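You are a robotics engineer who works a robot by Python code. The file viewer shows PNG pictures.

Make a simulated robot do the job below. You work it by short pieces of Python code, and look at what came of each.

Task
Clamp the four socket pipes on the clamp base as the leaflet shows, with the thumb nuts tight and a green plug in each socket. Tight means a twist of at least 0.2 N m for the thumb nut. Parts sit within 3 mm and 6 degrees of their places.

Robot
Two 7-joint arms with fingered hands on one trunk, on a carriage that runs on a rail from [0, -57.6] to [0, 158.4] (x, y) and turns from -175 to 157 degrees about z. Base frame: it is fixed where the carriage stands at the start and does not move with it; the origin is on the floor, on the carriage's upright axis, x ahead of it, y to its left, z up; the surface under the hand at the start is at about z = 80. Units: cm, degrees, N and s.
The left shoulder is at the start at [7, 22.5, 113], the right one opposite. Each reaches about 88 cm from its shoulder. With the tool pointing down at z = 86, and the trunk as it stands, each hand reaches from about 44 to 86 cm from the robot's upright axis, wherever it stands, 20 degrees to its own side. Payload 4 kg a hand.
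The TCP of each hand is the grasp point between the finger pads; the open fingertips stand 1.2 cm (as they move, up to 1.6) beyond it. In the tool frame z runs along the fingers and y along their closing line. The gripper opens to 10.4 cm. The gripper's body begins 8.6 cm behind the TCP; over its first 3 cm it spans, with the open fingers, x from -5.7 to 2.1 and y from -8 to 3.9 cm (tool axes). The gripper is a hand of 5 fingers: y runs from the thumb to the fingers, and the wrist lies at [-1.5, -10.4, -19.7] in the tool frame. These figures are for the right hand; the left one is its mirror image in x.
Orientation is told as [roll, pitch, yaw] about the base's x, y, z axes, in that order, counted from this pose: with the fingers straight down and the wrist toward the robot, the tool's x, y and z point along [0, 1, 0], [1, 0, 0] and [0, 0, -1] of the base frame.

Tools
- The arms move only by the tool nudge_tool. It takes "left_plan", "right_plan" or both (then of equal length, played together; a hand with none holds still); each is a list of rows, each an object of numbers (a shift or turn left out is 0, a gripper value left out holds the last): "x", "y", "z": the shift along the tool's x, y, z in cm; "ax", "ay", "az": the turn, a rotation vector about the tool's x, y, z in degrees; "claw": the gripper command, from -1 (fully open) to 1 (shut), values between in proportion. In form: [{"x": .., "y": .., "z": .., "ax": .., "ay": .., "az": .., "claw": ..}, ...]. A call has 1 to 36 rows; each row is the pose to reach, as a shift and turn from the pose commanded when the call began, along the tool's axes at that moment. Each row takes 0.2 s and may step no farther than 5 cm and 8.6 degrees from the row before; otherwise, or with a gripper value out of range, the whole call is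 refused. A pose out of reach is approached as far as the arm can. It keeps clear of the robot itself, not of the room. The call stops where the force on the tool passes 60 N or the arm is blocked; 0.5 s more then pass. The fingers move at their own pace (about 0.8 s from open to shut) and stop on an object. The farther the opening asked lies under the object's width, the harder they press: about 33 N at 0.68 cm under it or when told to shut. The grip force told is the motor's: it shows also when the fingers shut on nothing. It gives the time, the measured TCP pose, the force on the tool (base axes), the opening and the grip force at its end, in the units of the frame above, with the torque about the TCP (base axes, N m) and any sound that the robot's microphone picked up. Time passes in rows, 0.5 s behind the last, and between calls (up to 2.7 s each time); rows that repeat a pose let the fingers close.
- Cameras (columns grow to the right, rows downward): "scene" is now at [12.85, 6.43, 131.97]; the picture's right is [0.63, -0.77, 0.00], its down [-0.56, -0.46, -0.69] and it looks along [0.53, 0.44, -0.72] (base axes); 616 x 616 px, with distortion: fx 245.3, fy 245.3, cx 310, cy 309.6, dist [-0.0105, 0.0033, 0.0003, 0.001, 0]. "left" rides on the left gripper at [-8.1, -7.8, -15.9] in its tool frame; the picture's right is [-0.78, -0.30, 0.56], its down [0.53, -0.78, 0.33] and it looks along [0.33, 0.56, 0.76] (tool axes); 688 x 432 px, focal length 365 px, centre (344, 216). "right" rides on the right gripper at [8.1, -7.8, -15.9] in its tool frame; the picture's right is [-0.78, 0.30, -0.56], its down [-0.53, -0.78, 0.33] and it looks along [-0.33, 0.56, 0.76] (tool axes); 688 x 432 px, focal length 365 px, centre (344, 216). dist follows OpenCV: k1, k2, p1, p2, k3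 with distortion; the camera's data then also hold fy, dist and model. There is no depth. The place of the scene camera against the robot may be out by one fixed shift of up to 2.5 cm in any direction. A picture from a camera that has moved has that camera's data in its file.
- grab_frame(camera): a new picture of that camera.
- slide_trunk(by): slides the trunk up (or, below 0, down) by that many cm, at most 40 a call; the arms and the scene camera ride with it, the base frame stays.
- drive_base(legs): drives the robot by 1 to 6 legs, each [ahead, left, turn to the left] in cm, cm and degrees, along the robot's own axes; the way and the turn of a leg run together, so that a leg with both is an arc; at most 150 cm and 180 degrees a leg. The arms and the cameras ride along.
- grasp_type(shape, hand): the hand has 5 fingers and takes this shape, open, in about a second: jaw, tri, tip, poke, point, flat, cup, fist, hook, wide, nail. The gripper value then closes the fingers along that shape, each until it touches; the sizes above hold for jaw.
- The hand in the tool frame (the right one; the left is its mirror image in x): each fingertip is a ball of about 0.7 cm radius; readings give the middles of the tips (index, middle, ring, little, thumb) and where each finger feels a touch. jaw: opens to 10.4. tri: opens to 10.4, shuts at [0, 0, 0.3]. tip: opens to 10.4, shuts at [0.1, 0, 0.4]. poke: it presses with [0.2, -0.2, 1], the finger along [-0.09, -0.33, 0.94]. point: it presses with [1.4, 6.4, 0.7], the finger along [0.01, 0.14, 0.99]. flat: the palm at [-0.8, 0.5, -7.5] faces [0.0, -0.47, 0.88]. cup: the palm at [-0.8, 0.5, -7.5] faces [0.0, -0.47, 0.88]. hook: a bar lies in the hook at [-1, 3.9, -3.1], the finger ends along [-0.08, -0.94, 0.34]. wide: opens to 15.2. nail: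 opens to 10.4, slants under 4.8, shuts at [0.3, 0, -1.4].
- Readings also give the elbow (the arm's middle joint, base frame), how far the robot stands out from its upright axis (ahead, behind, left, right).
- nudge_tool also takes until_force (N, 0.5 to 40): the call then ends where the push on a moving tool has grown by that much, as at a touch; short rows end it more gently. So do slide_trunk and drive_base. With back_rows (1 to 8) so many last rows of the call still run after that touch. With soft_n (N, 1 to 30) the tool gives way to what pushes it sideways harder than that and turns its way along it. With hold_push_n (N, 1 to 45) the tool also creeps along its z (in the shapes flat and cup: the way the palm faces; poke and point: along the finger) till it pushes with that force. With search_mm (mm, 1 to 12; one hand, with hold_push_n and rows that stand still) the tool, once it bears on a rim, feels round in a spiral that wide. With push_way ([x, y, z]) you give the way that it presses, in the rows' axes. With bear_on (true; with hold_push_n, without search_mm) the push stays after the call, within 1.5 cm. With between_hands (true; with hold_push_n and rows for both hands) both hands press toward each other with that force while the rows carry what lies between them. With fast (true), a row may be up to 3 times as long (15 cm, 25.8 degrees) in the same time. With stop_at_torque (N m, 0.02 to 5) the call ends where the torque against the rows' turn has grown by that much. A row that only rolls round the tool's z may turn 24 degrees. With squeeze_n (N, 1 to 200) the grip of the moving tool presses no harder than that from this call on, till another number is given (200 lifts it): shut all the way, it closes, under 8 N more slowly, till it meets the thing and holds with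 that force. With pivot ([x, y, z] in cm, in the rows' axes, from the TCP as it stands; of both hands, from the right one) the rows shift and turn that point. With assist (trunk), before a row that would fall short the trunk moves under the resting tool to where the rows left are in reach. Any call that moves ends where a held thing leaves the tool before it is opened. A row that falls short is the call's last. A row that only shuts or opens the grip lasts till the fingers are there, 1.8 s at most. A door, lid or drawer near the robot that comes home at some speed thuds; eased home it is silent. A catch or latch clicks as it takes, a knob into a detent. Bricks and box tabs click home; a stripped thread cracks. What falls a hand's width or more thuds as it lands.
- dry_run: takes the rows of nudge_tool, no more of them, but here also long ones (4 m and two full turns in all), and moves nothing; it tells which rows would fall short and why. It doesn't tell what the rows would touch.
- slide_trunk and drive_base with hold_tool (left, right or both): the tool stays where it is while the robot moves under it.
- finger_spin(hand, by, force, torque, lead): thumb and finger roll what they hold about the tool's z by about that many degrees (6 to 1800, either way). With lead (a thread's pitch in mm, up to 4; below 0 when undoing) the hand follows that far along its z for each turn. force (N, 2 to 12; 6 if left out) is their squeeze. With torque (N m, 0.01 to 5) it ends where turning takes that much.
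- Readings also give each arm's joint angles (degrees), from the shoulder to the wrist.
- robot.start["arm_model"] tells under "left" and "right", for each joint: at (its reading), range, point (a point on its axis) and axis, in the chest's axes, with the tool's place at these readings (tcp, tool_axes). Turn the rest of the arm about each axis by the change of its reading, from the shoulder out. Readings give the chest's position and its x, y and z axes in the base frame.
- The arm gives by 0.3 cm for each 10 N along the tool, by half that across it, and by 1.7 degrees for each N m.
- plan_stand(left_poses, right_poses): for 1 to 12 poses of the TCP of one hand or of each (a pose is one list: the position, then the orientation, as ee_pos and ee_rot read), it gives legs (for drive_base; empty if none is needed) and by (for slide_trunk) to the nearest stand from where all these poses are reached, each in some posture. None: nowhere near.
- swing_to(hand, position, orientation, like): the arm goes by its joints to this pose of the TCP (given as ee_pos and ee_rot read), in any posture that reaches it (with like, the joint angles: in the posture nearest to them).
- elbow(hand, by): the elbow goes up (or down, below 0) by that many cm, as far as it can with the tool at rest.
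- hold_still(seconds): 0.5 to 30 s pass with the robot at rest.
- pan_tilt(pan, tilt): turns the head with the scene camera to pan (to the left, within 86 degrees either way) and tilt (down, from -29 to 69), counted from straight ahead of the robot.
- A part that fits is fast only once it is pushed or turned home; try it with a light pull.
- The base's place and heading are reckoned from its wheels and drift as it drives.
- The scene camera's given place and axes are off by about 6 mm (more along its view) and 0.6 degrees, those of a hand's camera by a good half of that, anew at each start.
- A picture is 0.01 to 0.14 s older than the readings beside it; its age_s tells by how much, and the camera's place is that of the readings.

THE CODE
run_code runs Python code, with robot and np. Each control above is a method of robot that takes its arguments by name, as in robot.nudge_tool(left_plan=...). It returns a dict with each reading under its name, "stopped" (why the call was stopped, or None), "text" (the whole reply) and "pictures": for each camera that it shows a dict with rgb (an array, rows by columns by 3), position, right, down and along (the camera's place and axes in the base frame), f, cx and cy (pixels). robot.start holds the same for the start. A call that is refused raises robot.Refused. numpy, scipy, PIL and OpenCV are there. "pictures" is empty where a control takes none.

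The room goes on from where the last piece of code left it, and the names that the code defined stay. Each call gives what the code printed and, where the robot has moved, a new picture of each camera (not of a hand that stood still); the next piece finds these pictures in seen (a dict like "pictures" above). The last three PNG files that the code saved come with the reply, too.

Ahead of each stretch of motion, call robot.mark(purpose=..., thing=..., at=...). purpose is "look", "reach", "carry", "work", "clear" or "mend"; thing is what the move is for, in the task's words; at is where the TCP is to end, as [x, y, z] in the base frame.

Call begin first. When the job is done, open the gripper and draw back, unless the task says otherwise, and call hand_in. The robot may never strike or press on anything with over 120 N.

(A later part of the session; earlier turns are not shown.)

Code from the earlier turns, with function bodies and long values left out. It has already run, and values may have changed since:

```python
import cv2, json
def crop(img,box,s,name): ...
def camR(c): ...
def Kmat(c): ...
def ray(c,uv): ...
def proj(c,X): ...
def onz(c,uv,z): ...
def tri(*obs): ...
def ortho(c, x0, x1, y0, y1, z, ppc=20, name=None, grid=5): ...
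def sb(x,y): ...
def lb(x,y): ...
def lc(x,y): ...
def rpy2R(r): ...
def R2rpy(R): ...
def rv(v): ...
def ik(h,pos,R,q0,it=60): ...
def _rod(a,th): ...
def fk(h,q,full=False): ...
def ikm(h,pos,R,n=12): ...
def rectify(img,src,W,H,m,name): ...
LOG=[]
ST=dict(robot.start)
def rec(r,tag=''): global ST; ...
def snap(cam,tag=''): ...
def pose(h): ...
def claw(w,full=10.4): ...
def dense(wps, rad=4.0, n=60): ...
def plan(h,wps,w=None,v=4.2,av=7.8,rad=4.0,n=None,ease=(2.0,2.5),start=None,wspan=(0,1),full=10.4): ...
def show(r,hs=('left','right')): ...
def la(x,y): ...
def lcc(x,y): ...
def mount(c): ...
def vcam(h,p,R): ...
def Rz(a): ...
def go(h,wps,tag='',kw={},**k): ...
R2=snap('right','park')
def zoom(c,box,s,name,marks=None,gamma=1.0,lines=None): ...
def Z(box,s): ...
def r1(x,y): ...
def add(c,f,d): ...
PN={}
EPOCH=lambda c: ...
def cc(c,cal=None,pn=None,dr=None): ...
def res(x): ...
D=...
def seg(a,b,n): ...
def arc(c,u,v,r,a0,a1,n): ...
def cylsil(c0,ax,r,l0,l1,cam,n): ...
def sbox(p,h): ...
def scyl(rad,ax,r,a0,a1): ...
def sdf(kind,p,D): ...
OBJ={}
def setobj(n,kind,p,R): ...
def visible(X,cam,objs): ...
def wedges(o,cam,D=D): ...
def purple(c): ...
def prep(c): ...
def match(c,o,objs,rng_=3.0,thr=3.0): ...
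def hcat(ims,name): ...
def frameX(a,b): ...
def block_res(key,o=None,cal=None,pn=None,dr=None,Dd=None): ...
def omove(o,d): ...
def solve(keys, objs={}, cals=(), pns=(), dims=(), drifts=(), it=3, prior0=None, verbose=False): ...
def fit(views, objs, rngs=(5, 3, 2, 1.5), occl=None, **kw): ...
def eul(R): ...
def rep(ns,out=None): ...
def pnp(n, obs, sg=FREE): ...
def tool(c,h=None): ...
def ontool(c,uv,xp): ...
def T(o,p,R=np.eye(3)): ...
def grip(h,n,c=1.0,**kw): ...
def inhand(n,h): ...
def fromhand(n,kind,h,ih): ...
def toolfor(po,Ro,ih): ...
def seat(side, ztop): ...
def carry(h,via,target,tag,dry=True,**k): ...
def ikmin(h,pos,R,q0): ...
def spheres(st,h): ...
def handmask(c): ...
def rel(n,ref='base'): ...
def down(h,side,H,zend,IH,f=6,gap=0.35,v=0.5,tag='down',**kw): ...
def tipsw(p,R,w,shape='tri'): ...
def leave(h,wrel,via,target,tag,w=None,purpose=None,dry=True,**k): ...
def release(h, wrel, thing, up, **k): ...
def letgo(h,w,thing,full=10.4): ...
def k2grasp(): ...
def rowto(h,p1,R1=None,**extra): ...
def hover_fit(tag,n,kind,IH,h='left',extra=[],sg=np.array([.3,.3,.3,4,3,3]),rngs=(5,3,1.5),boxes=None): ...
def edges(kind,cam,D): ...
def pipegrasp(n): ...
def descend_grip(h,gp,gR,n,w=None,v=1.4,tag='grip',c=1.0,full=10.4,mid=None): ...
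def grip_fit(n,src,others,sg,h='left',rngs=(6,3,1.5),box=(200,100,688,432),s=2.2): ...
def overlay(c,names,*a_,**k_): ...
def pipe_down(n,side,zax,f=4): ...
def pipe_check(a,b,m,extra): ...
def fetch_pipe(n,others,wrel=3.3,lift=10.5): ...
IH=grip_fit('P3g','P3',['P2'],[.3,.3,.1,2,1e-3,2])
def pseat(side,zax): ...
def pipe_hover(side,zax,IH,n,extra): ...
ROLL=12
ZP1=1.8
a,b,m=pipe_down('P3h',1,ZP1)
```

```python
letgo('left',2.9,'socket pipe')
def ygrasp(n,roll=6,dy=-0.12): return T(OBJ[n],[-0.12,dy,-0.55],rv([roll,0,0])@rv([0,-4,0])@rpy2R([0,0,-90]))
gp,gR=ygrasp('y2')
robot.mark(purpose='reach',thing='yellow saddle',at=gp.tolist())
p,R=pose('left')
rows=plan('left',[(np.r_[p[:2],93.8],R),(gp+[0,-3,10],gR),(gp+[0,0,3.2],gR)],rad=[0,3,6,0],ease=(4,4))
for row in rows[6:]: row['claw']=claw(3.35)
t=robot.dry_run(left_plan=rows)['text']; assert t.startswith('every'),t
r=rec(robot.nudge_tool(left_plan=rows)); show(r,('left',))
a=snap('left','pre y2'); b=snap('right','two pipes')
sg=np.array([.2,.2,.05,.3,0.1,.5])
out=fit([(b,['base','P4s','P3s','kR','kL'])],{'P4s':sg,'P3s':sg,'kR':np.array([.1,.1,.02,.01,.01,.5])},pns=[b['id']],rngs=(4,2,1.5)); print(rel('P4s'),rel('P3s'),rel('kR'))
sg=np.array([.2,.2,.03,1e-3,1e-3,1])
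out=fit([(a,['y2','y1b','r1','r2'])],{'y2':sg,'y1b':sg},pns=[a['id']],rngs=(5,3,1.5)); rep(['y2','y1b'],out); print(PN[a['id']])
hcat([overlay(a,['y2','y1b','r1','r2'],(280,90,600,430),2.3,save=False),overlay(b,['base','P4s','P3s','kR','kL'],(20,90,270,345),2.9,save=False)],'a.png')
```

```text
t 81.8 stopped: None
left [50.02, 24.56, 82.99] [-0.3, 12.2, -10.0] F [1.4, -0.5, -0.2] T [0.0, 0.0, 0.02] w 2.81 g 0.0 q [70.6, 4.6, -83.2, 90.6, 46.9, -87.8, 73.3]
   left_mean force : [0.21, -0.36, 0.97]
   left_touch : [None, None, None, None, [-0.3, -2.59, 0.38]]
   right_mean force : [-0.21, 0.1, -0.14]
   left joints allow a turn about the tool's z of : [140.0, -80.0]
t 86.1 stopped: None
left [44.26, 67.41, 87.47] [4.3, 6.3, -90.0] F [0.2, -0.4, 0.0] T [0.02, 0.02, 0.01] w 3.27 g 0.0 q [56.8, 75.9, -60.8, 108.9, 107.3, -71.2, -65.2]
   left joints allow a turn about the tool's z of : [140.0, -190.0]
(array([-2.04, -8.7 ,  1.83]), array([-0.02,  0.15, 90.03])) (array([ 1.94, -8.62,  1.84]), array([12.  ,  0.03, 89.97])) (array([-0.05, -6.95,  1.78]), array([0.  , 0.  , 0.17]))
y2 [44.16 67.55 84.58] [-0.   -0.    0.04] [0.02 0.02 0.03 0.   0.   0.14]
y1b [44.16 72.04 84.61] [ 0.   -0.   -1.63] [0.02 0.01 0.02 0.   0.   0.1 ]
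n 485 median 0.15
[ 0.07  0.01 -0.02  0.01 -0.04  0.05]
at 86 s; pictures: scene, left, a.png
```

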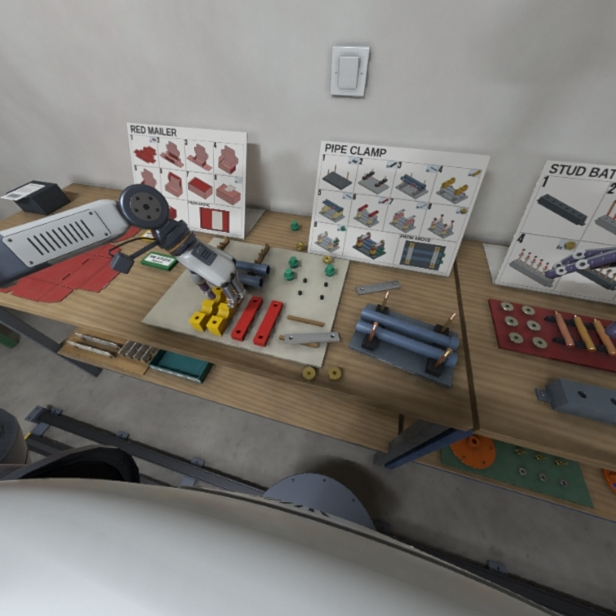

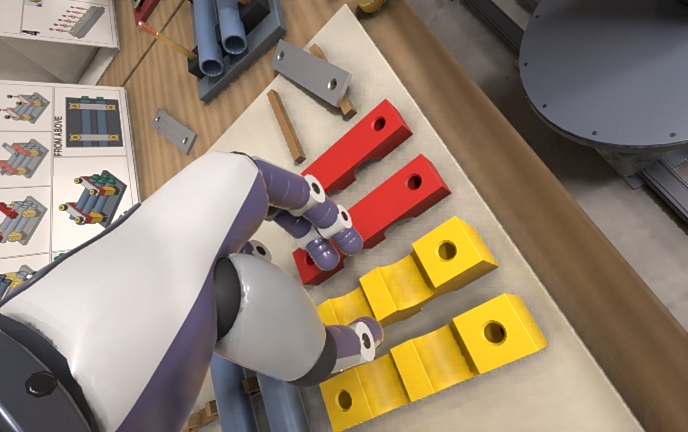

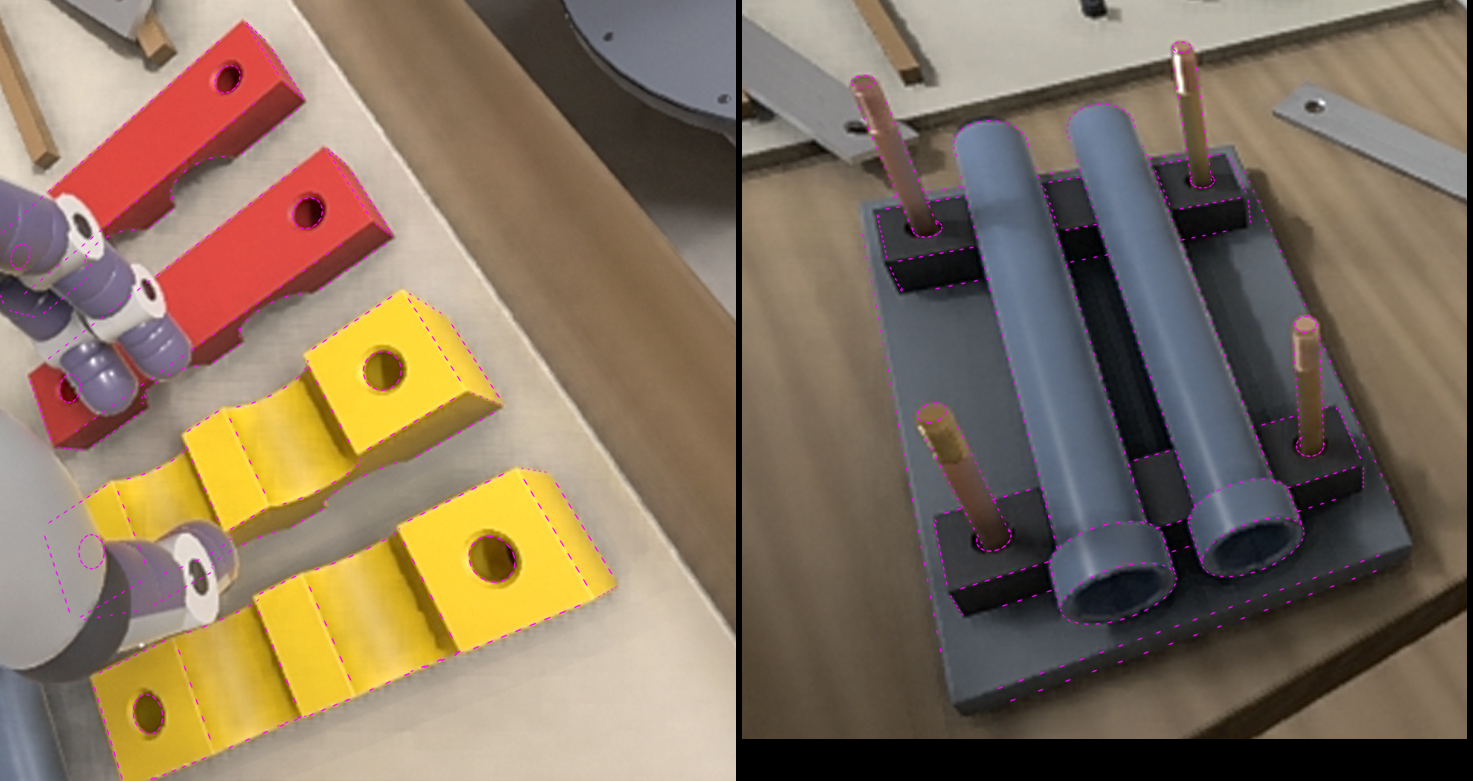

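```python
gp,gR=ygrasp('y2',dy=-0.08)
r=descend_grip('left',gp,gR,12,v=1.3)
assert 2.1<r['left_width']<2.9 and sum(t is not None for t in r['left_touch'])>=3
IH=grip_fit('y2g','y2',['r1','r2'],[.3,.3,.1,3,1,3],box=(280,90,600,430))
def saddle_hover(n,kind,side,IH,zseat,extra,lift=8,name='saddle'):
    H=D['H'+kind]; tp,tR=toolfor(*seat(side,D['SH']+H+0.7),IH); p,R=pose('left')
    robot.mark(purpose='carry',thing=name,at=toolfor(*seat(side,zseat),IH)[0].tolist())
    top=tp[2]+2.6
    r=carry('left',[(p+[0,0,lift],R),(np.r_[p[0]+1,min(p[1]-10,48),top],Rz(4)@tR),(tp+[0,3.5,2.6],tR)],(tp,tR),'hover',rad=[0,4,8,3.5,0],ease=(4,4))
    a=snap('left','hover '+n); b=snap('right','hover '+n); fromhand(n,kind,'left',IH)
    v=[(a,['base',n]+extra),(b,['base',n]+extra)]
    for k in range(2): out=fit(v,{n:np.array([.3,.3,.3,4,4,3])},pns=[a['id'],b['id']],rngs=(6,3.5,2,1.5) if k==0 else (3,1.5))
    rep([n],out); print('rel',rel(n),PN[a['id']],PN[b['id']])
    hcat([overlay(a,[n,'base']+extra,(290,150,560,400),3,save=False,gamma=0.8),overlay(b,[n,'base']+extra,(0,40,270,310),2.9,save=False,gamma=0.7)],'a.png')
    return a,b
ZY=1.8+1.8+1.77   # top of the yellow saddle over the base
a,b=saddle_hover('y2h','y',-1,IH,ZY,['kR','kL','P4s','P3s'],name='yellow saddle')
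```

```text
7 rows t 88.4 stopped: None
left [43.88, 67.4, 84.08] [3.7, 6.1, -90.2] F [0.4, 0.6, 0.0] T [-0.02, 0.0, 0.0] w 2.47 g 12.3 q [53.2, 75.1, -62.3, 107.6, 105.8, -67.7, -67.4]
   left_mean force : [0.11, -0.26, 0.41]
   left_touch : [[-0.78, 1.54, 0.35], [0.9, 1.49, 0.33], None, None, [-0.03, -1.34, 0.18]]
   right_mean force : [-0.14, -0.01, 0.12]
   left joints allow a turn about the tool's z of : [140.0, -190.0]
y2g [44.19 67.29 84.62] [ 1.69 -0.18  0.71] [0.02 0.03 0.05 0.31 0.29 0.22]
n 296 median 0.18
IH [ 0.35  0.05 -0.53] [175.65  -3.62  -0.93]
18 rows t 92.5 stopped: None
left [46.66, 18.11, 93.63] [3.8, 4.1, -100.9] F [-0.6, -0.3, -0.4] T [0.01, -0.02, -0.01] w 2.32 g 11.9 q [78.6, 2.2, -74.4, 83.9, 86.3, -71.8, -24.2]
   left_touch : [[-0.86, 1.4, 0.49], [0.87, 1.45, 0.42], None, None, [-0.03, -1.41, 0.28]]
   left joints allow a turn about the tool's z of : [70.0, -140.0]
y2h [46.94 18.01 94.21] [ 0.51 -0.81 -9.68] [0.01 0.02 0.02 0.27 0.19 0.15]
n 813 median 0.24
rel (array([ 0.06, -7.  , 12.79]), array([ 0.51, -0.81,  0.61])) [ 0.02  0.   -0.02  0.02 -0.08  0.05] [ 0.01  0.01 -0.    0.    0.02 -0.05]
at 93 s; pictures: scene, left, a.png
```

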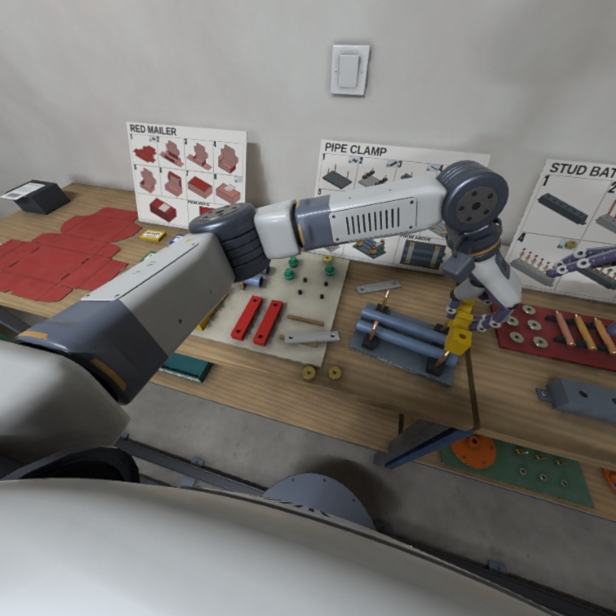

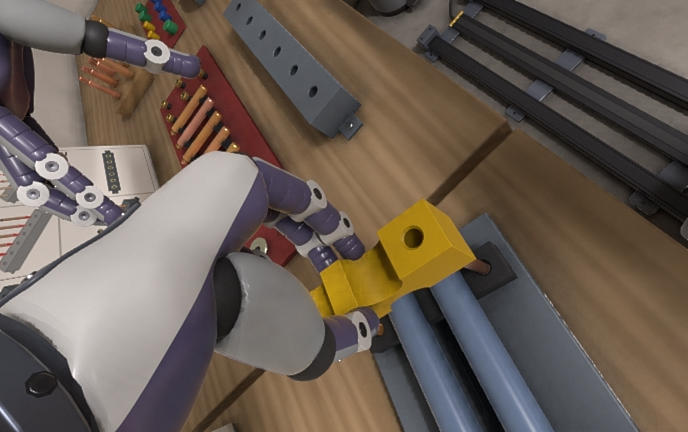

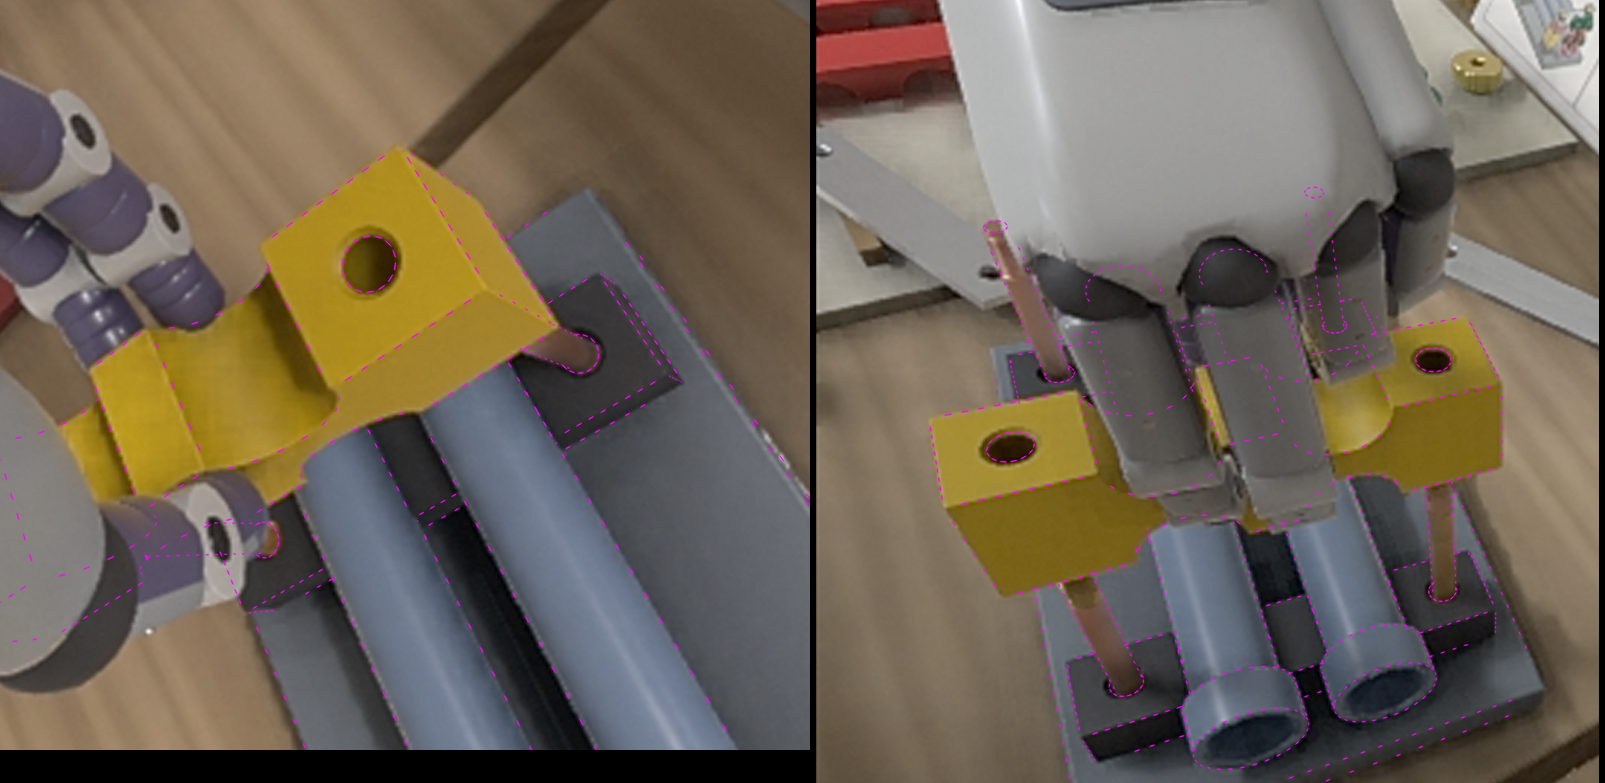

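```python
def saddle_check(n,kind,side,z,extra):
    a=snap('left','seat '+n); b=snap('right','seat '+n); setobj(n,kind,*seat(side,z))
    out=fit([(a,['base',n]+extra),(b,['base',n]+extra)],{n:np.array([.1,.1,.3,1,1,1])},pns=[a['id'],b['id']],rngs=(5,3,1.5)); print('rel',rel(n),out[1:])
    hcat([overlay(a,[n,'base']+extra,(290,150,560,400),2.6,save=False,gamma=0.8),overlay(b,[n,'base']+extra,(0,60,270,340),2.6,save=False,gamma=0.7)],'a.png')
IH=inhand('y2h','left')
r=down('left',-1,D['Hy'],ZY-0.08,IH,gap=0.35)
saddle_check('yR','y',-1,ZY,['kR','kL','P4s','P3s'])
```

```text
18 rows; target [46.59 18.12 86.13] [   3.      3.57 -101.57]
t 96.4 stopped: None
left [46.58, 18.22, 86.17] [3.2, 3.6, -101.7] F [-1.2, 0.2, 2.4] T [-0.02, -0.01, -0.01] w 2.4 g 11.7 q [72.0, 2.7, -78.7, 82.1, 82.9, -66.2, -28.5]
   left_touch : [[-0.84, 1.42, 0.36], [0.85, 1.5, 0.33], None, None, [0.02, -1.4, 0.29]]
   left joints allow a turn about the tool's z of : [60.0, -140.0]
rel (array([-0.01, -6.99,  5.42]), array([ 0.14, -0.04, -0.67])) (547, 0.37763956165036044)
at 96 s; pictures: scene, left, a.png
```

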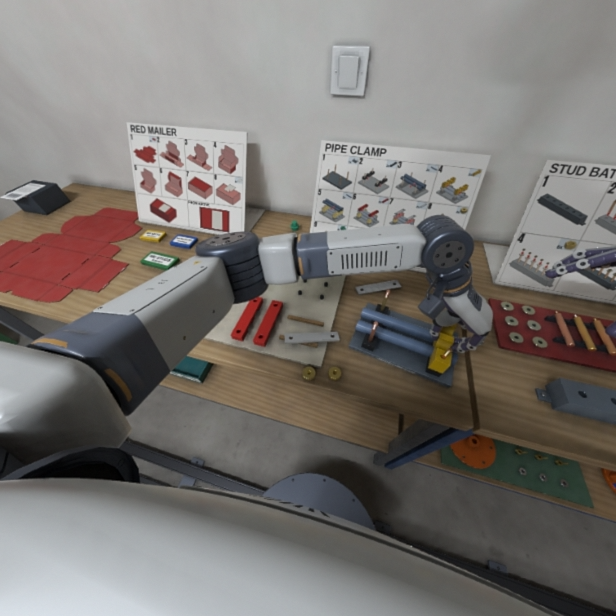

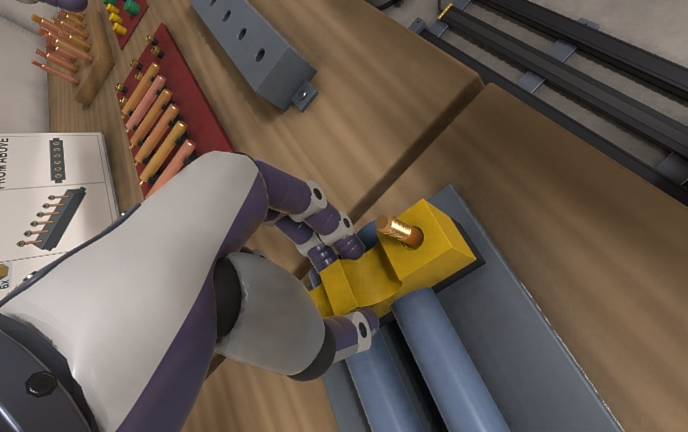

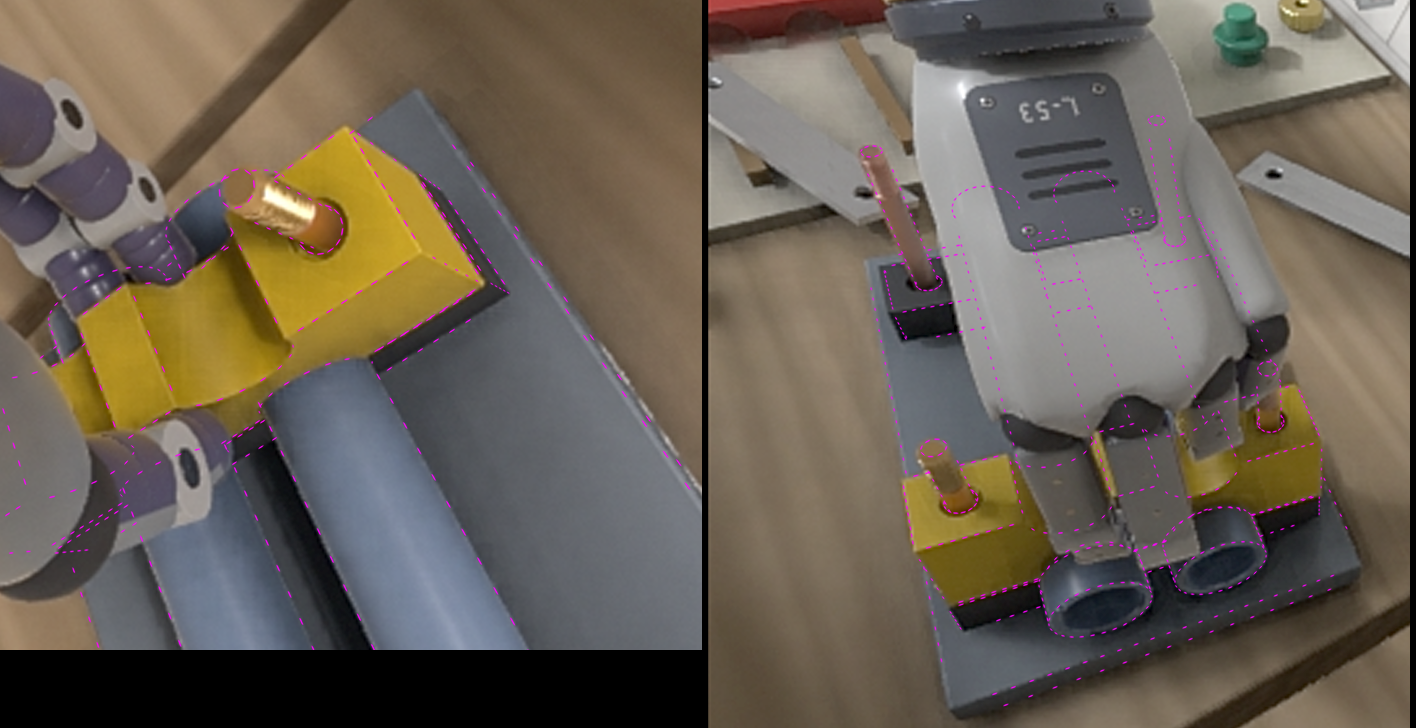

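```python
def fetch_saddle(n,others,graspf,name,prev,wrel=3.6,wpre=None,top=93.5):
    letgo('left',wrel,prev)
    gp,gR=graspf(n)
    robot.mark(purpose='reach',thing=name,at=gp.tolist())
    p,R=pose('left')
    rows=plan('left',[(np.r_[p[:2],top],R),(np.r_[gp[0]+0.5,gp[1]-4,top],gR),(gp+[0,0,3.2],gR)],rad=[0,3,6,0],ease=(4,4))
    if wpre:
        for row in rows[6:]: row['claw']=claw(wpre)
    t=robot.dry_run(left_plan=rows)['text']; assert t.startswith('every'),t
    r=rec(robot.nudge_tool(left_plan=rows)); show(r,('left',))
    a=snap('left','pre '+n); b=snap('right','pre '+n); o0=dict(OBJ[n])
    out=fit([(a,[n]+others)],{n:np.array([.2,.3,.03,1e-3,1e-3,1.5])},pns=[a['id']],rngs=(7,4,2,1.5)); rep([n],out); print(PN[a['id']])
    overlay(a,[n]+others,(280,90,600,430),2.3,'b.png')
    assert np.linalg.norm(OBJ[n]['p']-o0['p'])<0.4 and out[2]<0.35
    return a,b
yg=lambda n:ygrasp(n,roll=0,dy=0)
a,b=fetch_saddle('y1b',['r1','r2'],yg,'yellow saddle','yellow saddle')
gp,gR=yg('y1b'); r=descend_grip('left',gp,gR,12,v=1.3)
assert 2.1<r['left_width']<2.9 and sum(t is not None for t in r['left_touch'])>=3
IH=grip_fit('y1g','y1b',['r1','r2'],[.3,.3,.1,3,1,3],box=(280,90,600,430))
ZY=5.42
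a,b=saddle_hover('y1h','y',1,IH,ZY,['kR','kL','P4s','P3s','yR'],name='yellow saddle')
```

```text
t 97.7 stopped: None
left [46.63, 18.17, 85.98] [3.3, 3.8, -101.7] F [0.8, -0.4, -0.3] T [0.03, -0.02, -0.01] w 3.65 g 0.1 q [71.8, 2.7, -78.7, 82.0, 82.9, -66.2, -28.7]
   left_mean force : [-0.12, -0.02, 0.89]
   right_mean force : [-0.33, -0.12, 0.0]
   left joints allow a turn about the tool's z of : [60.0, -140.0]
t 101.9 stopped: None
left [43.95, 72.14, 87.31] [3.5, -0.1, -91.9] F [-0.7, 0.7, 1.1] T [0.01, -0.01, -0.01] w 3.65 g 0.1 q [55.1, 79.7, -60.1, 99.9, 119.3, -74.3, -80.7]
   left joints allow a turn about the tool's z of : [120.0, -210.0]
y1b [44.22 72.21 84.58] [ 0.   -0.   -2.28] [0.02 0.02 0.03 0.   0.   0.16]
n 326 median 0.2
[-0.02  0.01  0.06 -0.    0.04  0.  ]
7 rows t 104.4 stopped: None
left [44.21, 72.15, 84.1] [4.1, 0.1, -91.9] F [-0.8, 0.7, -0.6] T [0.02, -0.06, -0.01] w 2.35 g 12.4 q [51.8, 78.6, -61.4, 98.6, 118.1, -70.6, -83.6]
   left_mean force : [-0.01, 0.15, 0.3]
   left_touch : [[-0.85, 1.34, 0.4], [0.85, 1.34, 0.38], None, None, [0.01, -1.52, 0.32]]
   right_mean force : [0.12, 0.05, -0.13]
   left joints allow a turn about the tool's z of : [120.0, -60.0]
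y1g [44.24 72.21 84.53] [ 0.47  0.16 -1.09] [0.02 0.03 0.05 0.3  0.29 0.21]
n 312 median 0.16
IH [ 0.06 -0.06 -0.43] [-179.57   -4.26   -0.82]
16 rows t 108.1 stopped: None
left [49.34, 31.78, 93.6] [4.6, -0.5, -101.3] F [0.0, 0.1, -0.5] T [-0.02, -0.04, 0.0] w 2.36 g 11.8 q [74.0, 24.2, -69.3, 96.2, 94.3, -71.6, -36.0]
   left_touch : [[-0.85, 1.35, 0.26], [0.83, 1.37, 0.37], None, None, [0.08, -1.52, 0.29]]
   left joints allow a turn about the tool's z of : [140.0, -190.0]
y1h [49.35 31.72 94.06] [ -0.11   0.69 -10.99] [0.01 0.02 0.02 0.26 0.14 0.15]
n 1492 median 0.33
rel (array([-0.02,  6.92, 12.65]), array([-0.11,  0.69, -0.7 ])) [ 0.01 -0.01 -0.05  0.05 -0.04 -0.17] [-0.06  0.01 -0.01  0.03  0.07 -0.18]
at 108 s; pictures: scene, left, b.png, a.png
```

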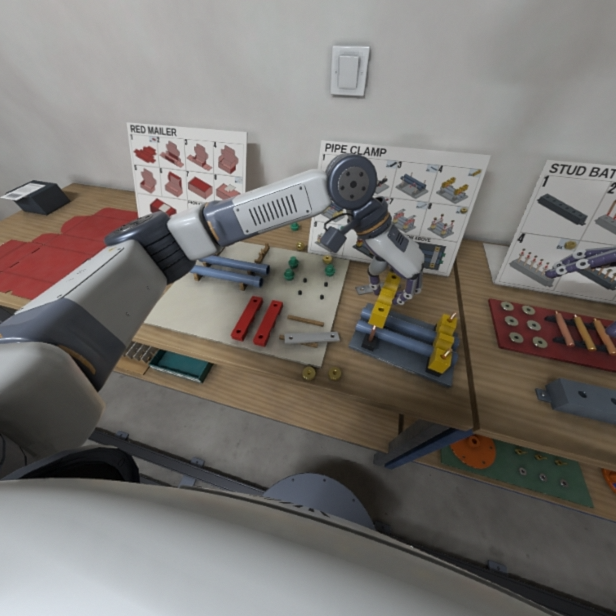

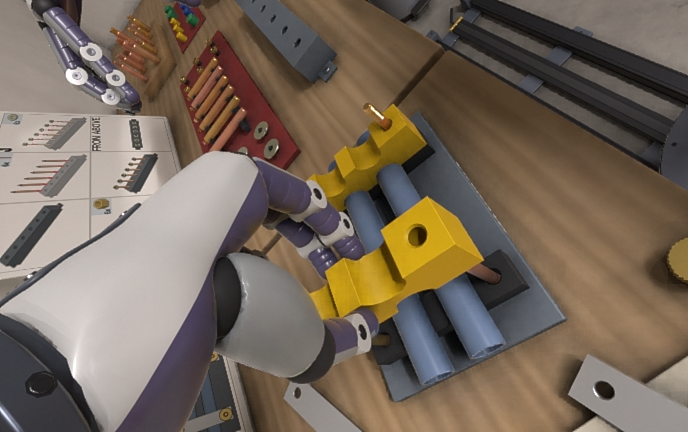

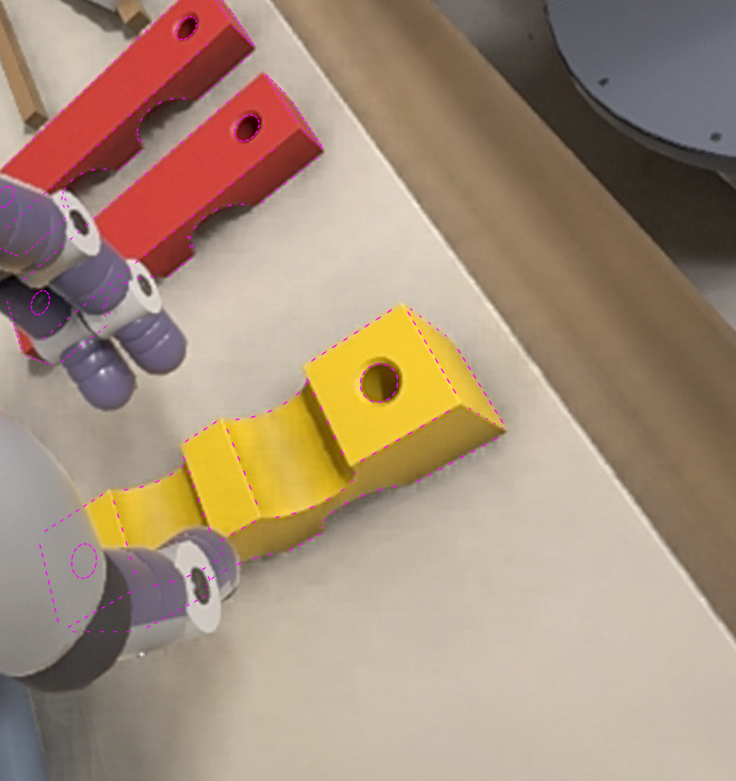

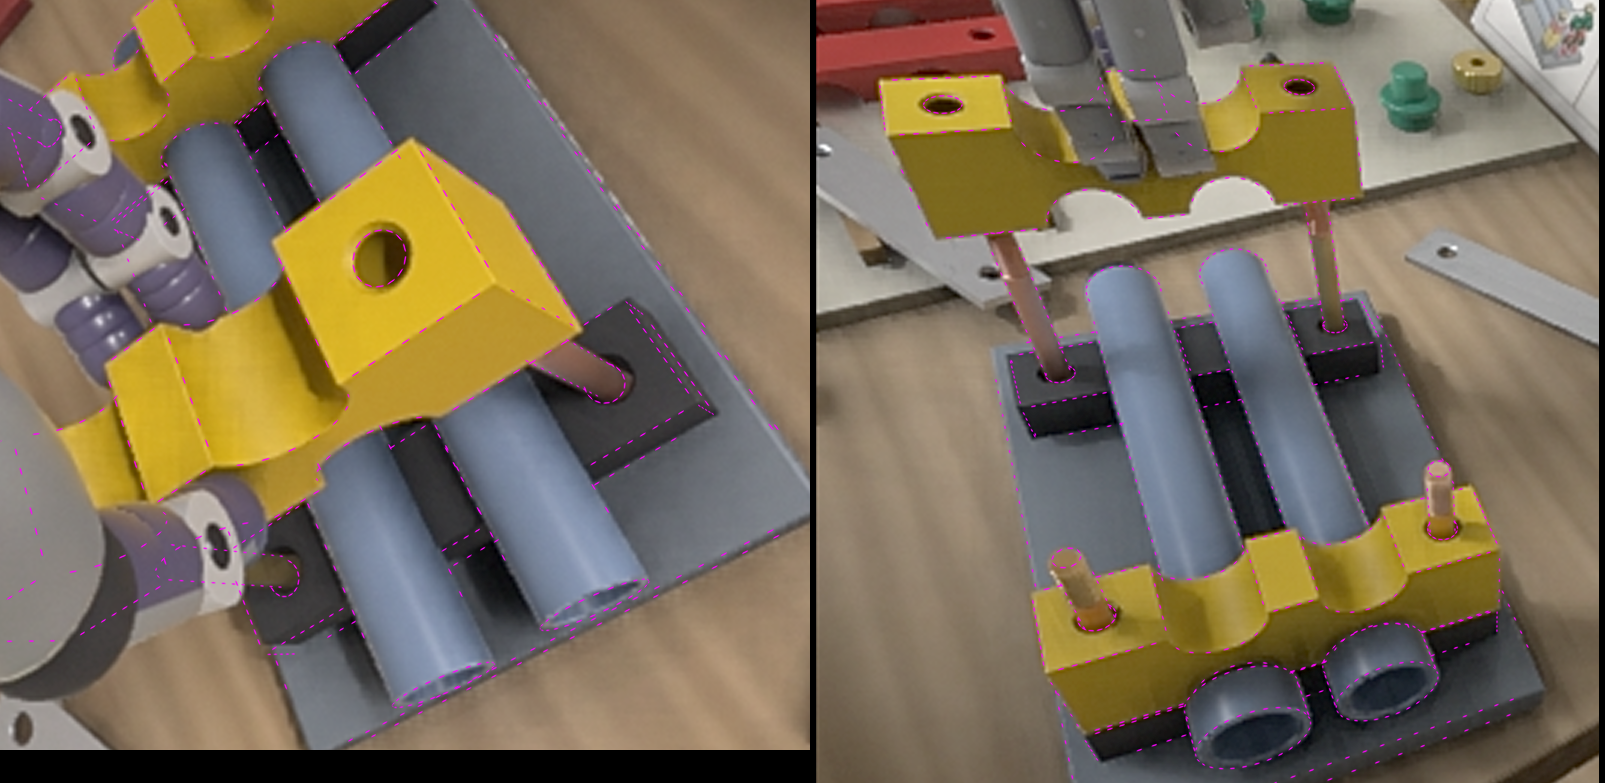

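```python
IH=inhand('y1h','left')
r=down('left',1,D['Hy'],ZY-0.1,IH,gap=0.35)
saddle_check('yL','y',1,ZY,['kR','kL','P4s','P3s','yR'])
# has the base shifted? the parked right camera tells
def shift(c1,c2,box):
    x0,y0,x1,y1=box; g=lambda c:cv2.cvtColor(c['rgb'][y0:y1,x0:x1],cv2.COLOR_RGB2GRAY).astype(np.float32)
    w=np.eye(2,3,dtype=np.float32); _,w=cv2.findTransformECC(g(c1),g(c2),w,cv2.MOTION_TRANSLATION,(3,100,1e-5),None,1); return w[:,2]
for nm,box in[('base corner F',(80,315,115,345)),('base corner B',(235,268,262,295)),('plate',(255,140,300,172)),('leaflet',(400,20,500,130))]: print(nm,shift(R2,LOG[-1],box))
```

```text
18 rows; target [49.38 31.86 86.27] [   5.29   -0.39 -100.61]
t 112.1 stopped: None
left [49.28, 31.84, 86.21] [4.9, -0.3, -100.6] F [-0.4, -0.2, 2.0] T [0.01, 0.0, 0.02] w 2.37 g 11.5 q [67.1, 24.9, -72.3, 95.5, 88.4, -66.1, -39.1]
   left_touch : [[-0.75, 1.38, 0.3], [0.85, 1.26, 0.36], None, None, [0.09, -1.47, 0.25]]
   left joints allow a turn about the tool's z of : [150.0, -120.0]
rel (array([-0.04,  7.04,  5.41]), array([ 0.09, -0.04, -0.92])) (1225, 0.36798551645121597)
base corner F [ 0.16 -0.09]
base corner B [-0.17 -0.08]
plate [0.31 0.33]
leaflet [0.05 0.13]
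at 112 s; pictures: scene, left, a.png
```

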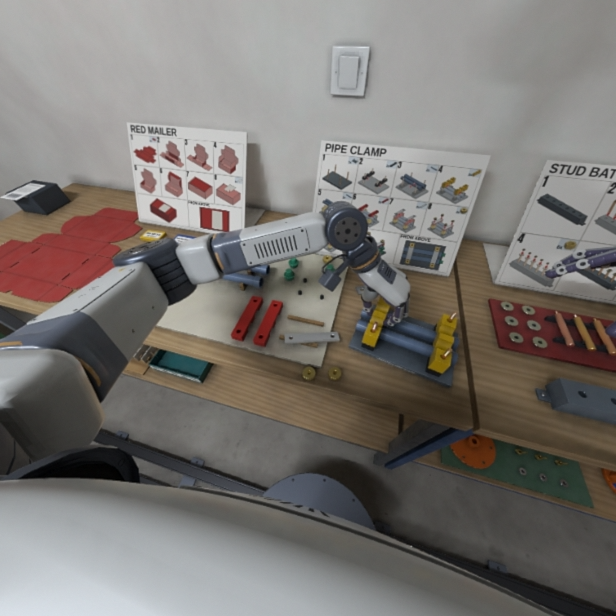

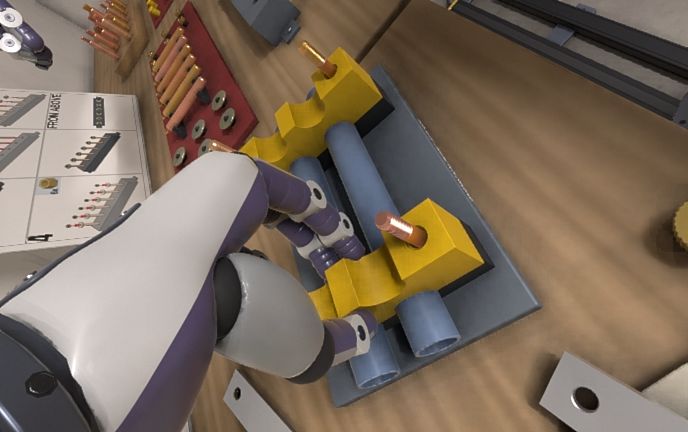

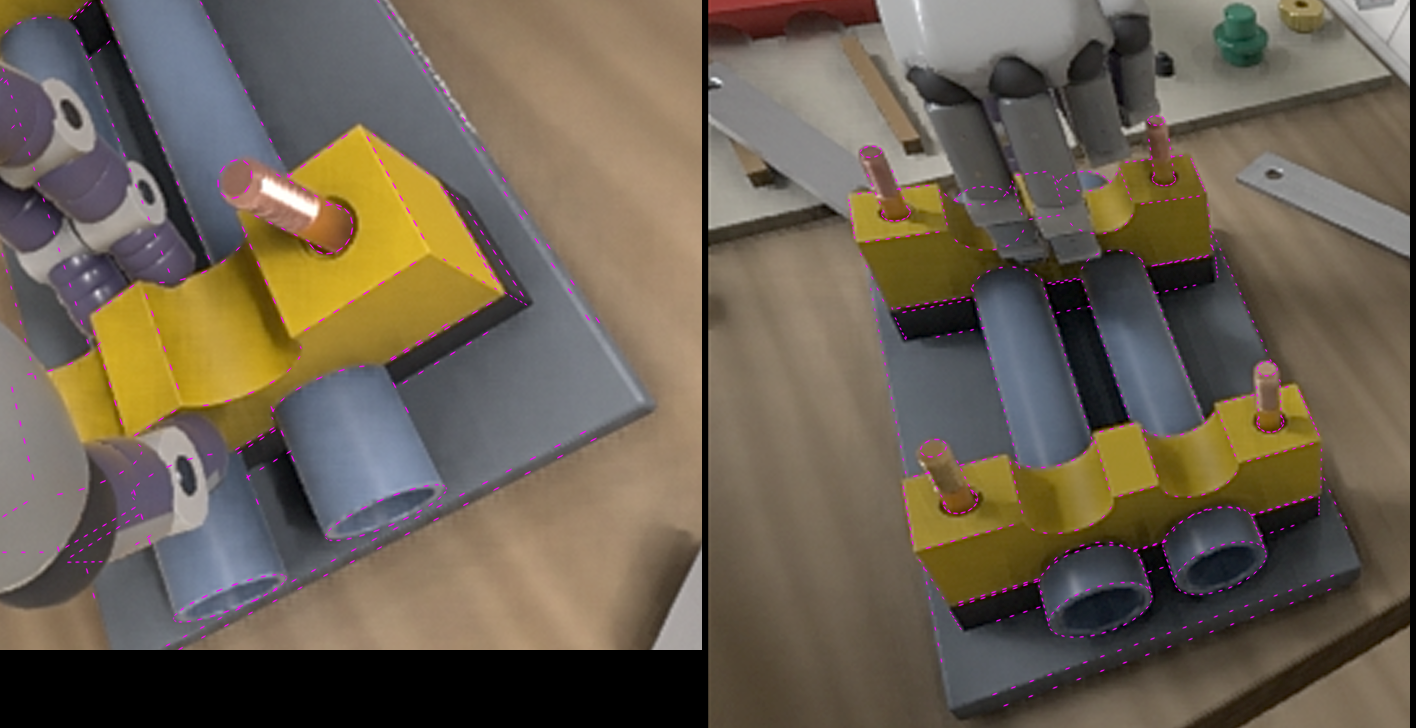

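```python
def fetch_pipe(n,others,prev,wrel=3.3):
    letgo('left',wrel,prev)
    gp,gR=pipegrasp(n)
    robot.mark(purpose='reach',thing='socket pipe',at=gp.tolist())
    p,R=pose('left')
    rows=plan('left',[(np.r_[p[:2],94.2],R),(gp+[-1.5,-4,10.5],gR),(gp+[0,0,3.2],gR)],rad=[0,3,7,0],ease=(4,4))
    if abs(wrel-3.3)>0.29:
        for row in rows[6:]: row['claw']=claw(3.3)
    t=robot.dry_run(left_plan=rows)['text']; assert t.startswith('every'),t
    r=rec(robot.nudge_tool(left_plan=rows)); show(r,('left',))
    a=snap('left','pre '+n); b=snap('right','pre '+n); o0=dict(OBJ[n])
    out=fit([(a,[n]+others)],{n:np.array([.2,.2,0.02,1e-3,1e-3,0.5])},pns=[a['id']],rngs=(5,3,1.5)); rep([n],out); print(PN[a['id']])
    assert np.linalg.norm(OBJ[n]['p']-o0['p'])<0.35
    gp,gR=pipegrasp(n)
    r=descend_grip('left',gp,gR,12)
    assert 1.5<r['left_width']<2.7 and sum(t is not None for t in r['left_touch'])>=3
    return b
ASM=['kR','kL','P4s','P3s','yR','yL']
b=fetch_pipe('P2',['P1'],'yellow saddle',wrel=3.4)
s1=np.array([.1,.1,.03,.01,.01,.7]); s2=np.array([.1,.2,.03,.2,0.1,.3])
out=fit([(b,['base']+ASM)],{n:(s2 if n[0]=='P' else s1) for n in ASM},pns=[b['id']],rngs=(3,2,1.5)); print([(n,*rel(n)) for n in ASM],PN[b['id']])
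IH=grip_fit('P2g','P2',['P1'],[.3,.3,.1,2,1e-3,2])
ROLL=0; ZP2=5.47
a,b=pipe_hover(-1,ZP2,IH,'P2h',ASM)
```

```text
t 113.5 stopped: None
left [49.28, 31.86, 86.16] [4.9, -0.3, -100.6] F [0.1, 0.4, -0.8] T [-0.01, 0.02, 0.0] w 3.46 g 0.0 q [67.1, 24.9, -72.3, 95.5, 88.4, -66.1, -39.2]
   left_mean force : [0.11, -0.4, 0.59]
   right_mean force : [-0.04, 0.11, 0.04]
   left joints allow a turn about the tool's z of : [150.0, -120.0]
t 118.1 stopped: None
left [59.93, 72.76, 86.68] [0.0, 0.2, 0.0] F [0.3, 0.5, 0.3] T [0.0, 0.01, -0.01] w 3.45 g 0.0 q [62.4, 66.5, -66.5, 98.2, 58.8, -57.9, 35.5]
   left joints allow a turn about the tool's z of : [140.0, -160.0]
P2 [59.98 64.35 83.17] [ 0.    0.   89.92] [0.02 0.01 0.02 0.   0.   0.1 ]
n 191 median 0.16
[ 0.05 -0.11  0.01 -0.1  -0.08 -0.09]
6 rows t 120.5 stopped: None
left [60.06, 72.7, 83.42] [0.0, 0.1, 0.0] F [-0.6, -0.4, -0.2] T [0.02, 0.02, -0.01] w 1.99 g 11.9 q [59.1, 65.4, -67.5, 96.6, 55.8, -54.2, 36.8]
   left_mean force : [-0.23, -0.02, 0.22]
   left_touch : [[-0.77, 1.1, 0.52], [0.77, 1.03, 0.45], None, None, [-0.06, -1.37, 0.26]]
   right_mean force : [-0.07, 0.0, 0.1]
   left joints allow a turn about the tool's z of : [140.0, -160.0]
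[('kR', array([ 0.01, -6.95,  1.78]), array([-0.  ,  0.  , -0.17])), ('kL', array([-0.02,  7.12,  1.75]), array([-0.  ,  0.  ,  0.05])), ('P4s', array([-1.99, -8.7 ,  1.83]), array([-0.02,  0.14, 90.05])), ('P3s', array([ 2.01, -8.57,  1.84]), array([11.99,  0.1 , 90.13])), ('yR', array([ 0.01, -6.99,  5.42]), array([ 0.14, -0.04, -0.33])), ('yL', array([-0.02,  7.06,  5.42]), array([ 0.09, -0.04, -0.6 ]))] [-0.01  0.   -0.01  0.02  0.01 -0.03]
P2g [60.06 64.33 83.25] [-0.   -0.17 90.13] [0.04 0.01 0.07 0.27 0.   0.15]
n 162 median 0.44
IH [-8.37 -0.    0.17] [179.9    0.17  -0.13]
18 rows t 124.6 stopped: None
left [46.05, 25.12, 89.45] [-0.2, -0.4, -10.4] F [0.5, -0.7, -0.4] T [-0.04, -0.01, 0.01] w 1.9 g 11.7 q [74.9, 7.1, -84.3, 109.3, 39.3, -96.6, 84.9]
   left_touch : [[-0.86, 0.91, 0.41], [0.84, 1.0, 0.36], None, None, [0.04, -1.51, 0.2]]
   left joints allow a turn about the tool's z of : [230.0, -100.0]
P2h [44.45 16.82 89.42] [-0.6   0.62 80.5 ] [0.01 0.01 0.02 0.23 0.4  0.08]
n 1233 median 0.29
rel (array([-2.17, -8.62,  8.  ]), array([-0.6 ,  0.62, 90.79])) [-0.01 -0.02 -0.16 -0.03  0.    0.04] [ 0.    0.02 -0.02  0.02  0.03 -0.02]
at 125 s; pictures: scene, left, a.png
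```

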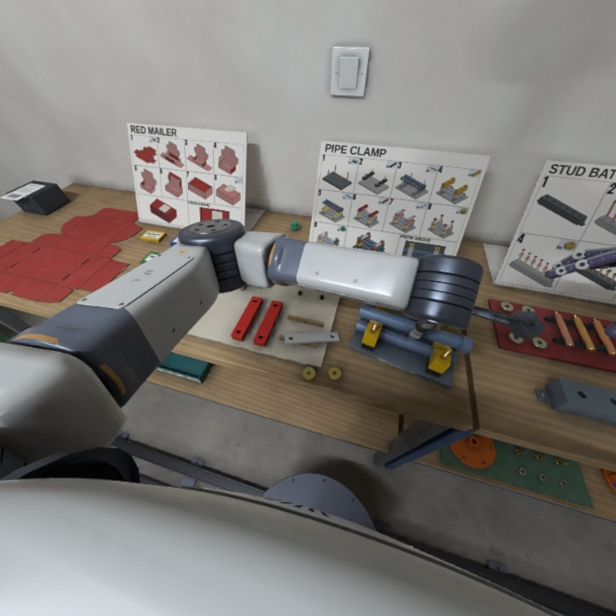

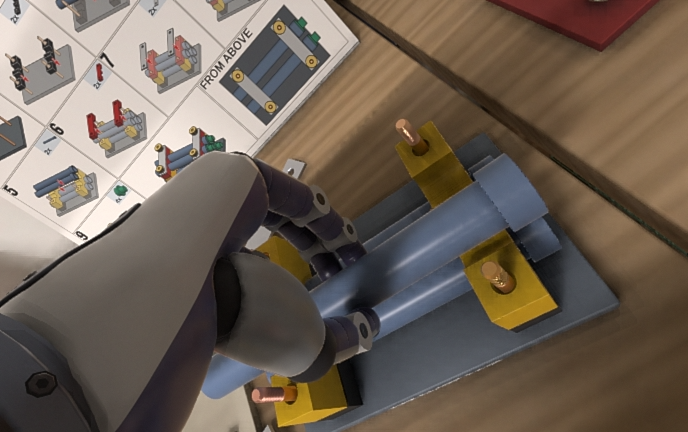

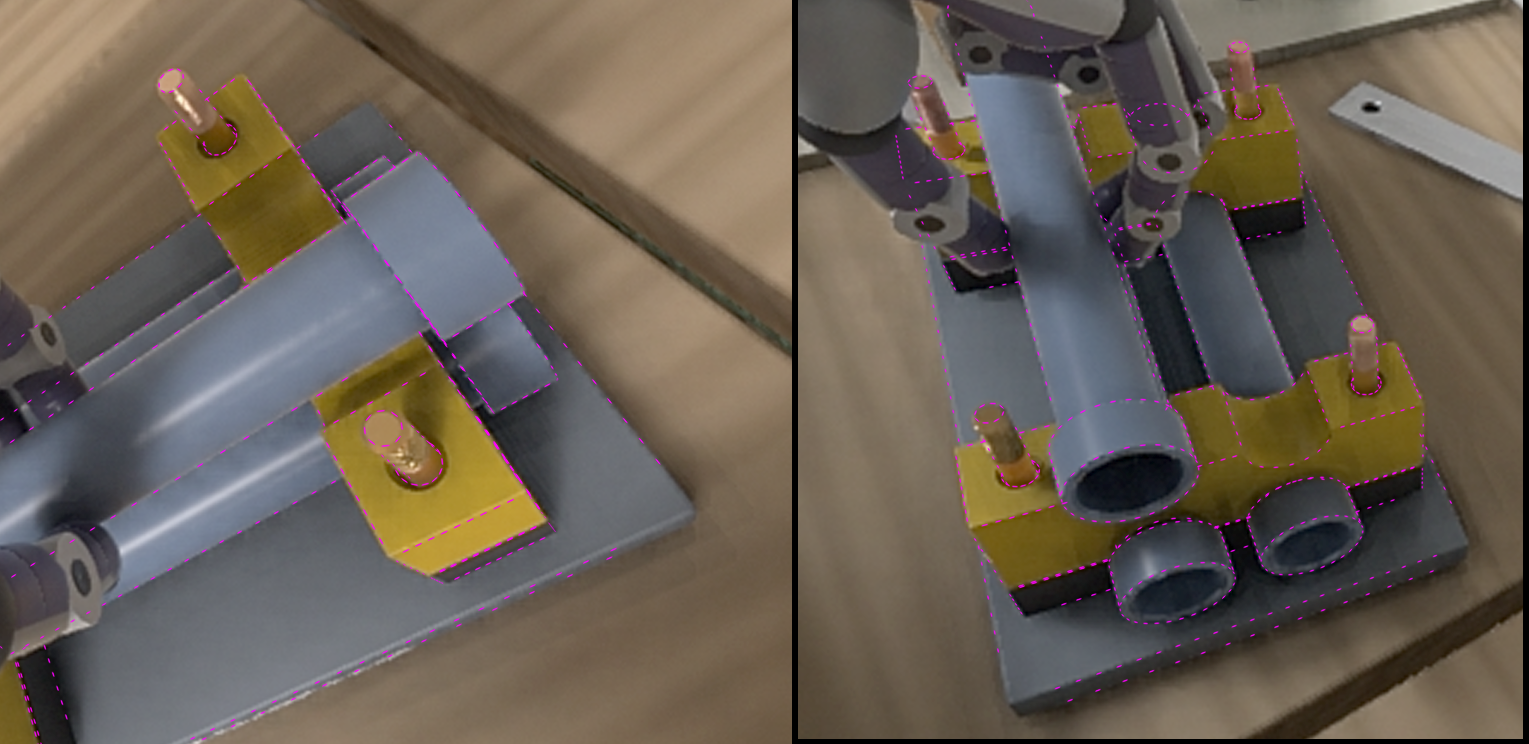

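```python
a,b,m=pipe_down('P2h',-1,ZP2); pipe_check(a,b,m,ASM)
```

```text
7 rows; target [46.33 25.12 86.89] [  0.42  -0.39 -11.2 ]
t 126.4 stopped: None
left [46.36, 25.1, 87.02] [0.6, -0.2, -11.1] F [0.6, 0.7, 1.0] T [0.04, -0.02, 0.0] w 1.9 g 11.9 q [74.1, 7.3, -87.0, 107.9, 37.9, -93.9, 84.8]
   left_touch : [[-0.92, 0.97, 0.36], [0.81, 1.07, 0.34], None, None, [0.03, -1.55, 0.09]]
   left joints allow a turn about the tool's z of : [230.0, -100.0]
rel (array([-1.97, -8.58,  5.41]), array([ 0.04, -0.23, 90.05])) (1144, 0.3105943181281362)
at 126 s; pictures: scene, left, a.png
```

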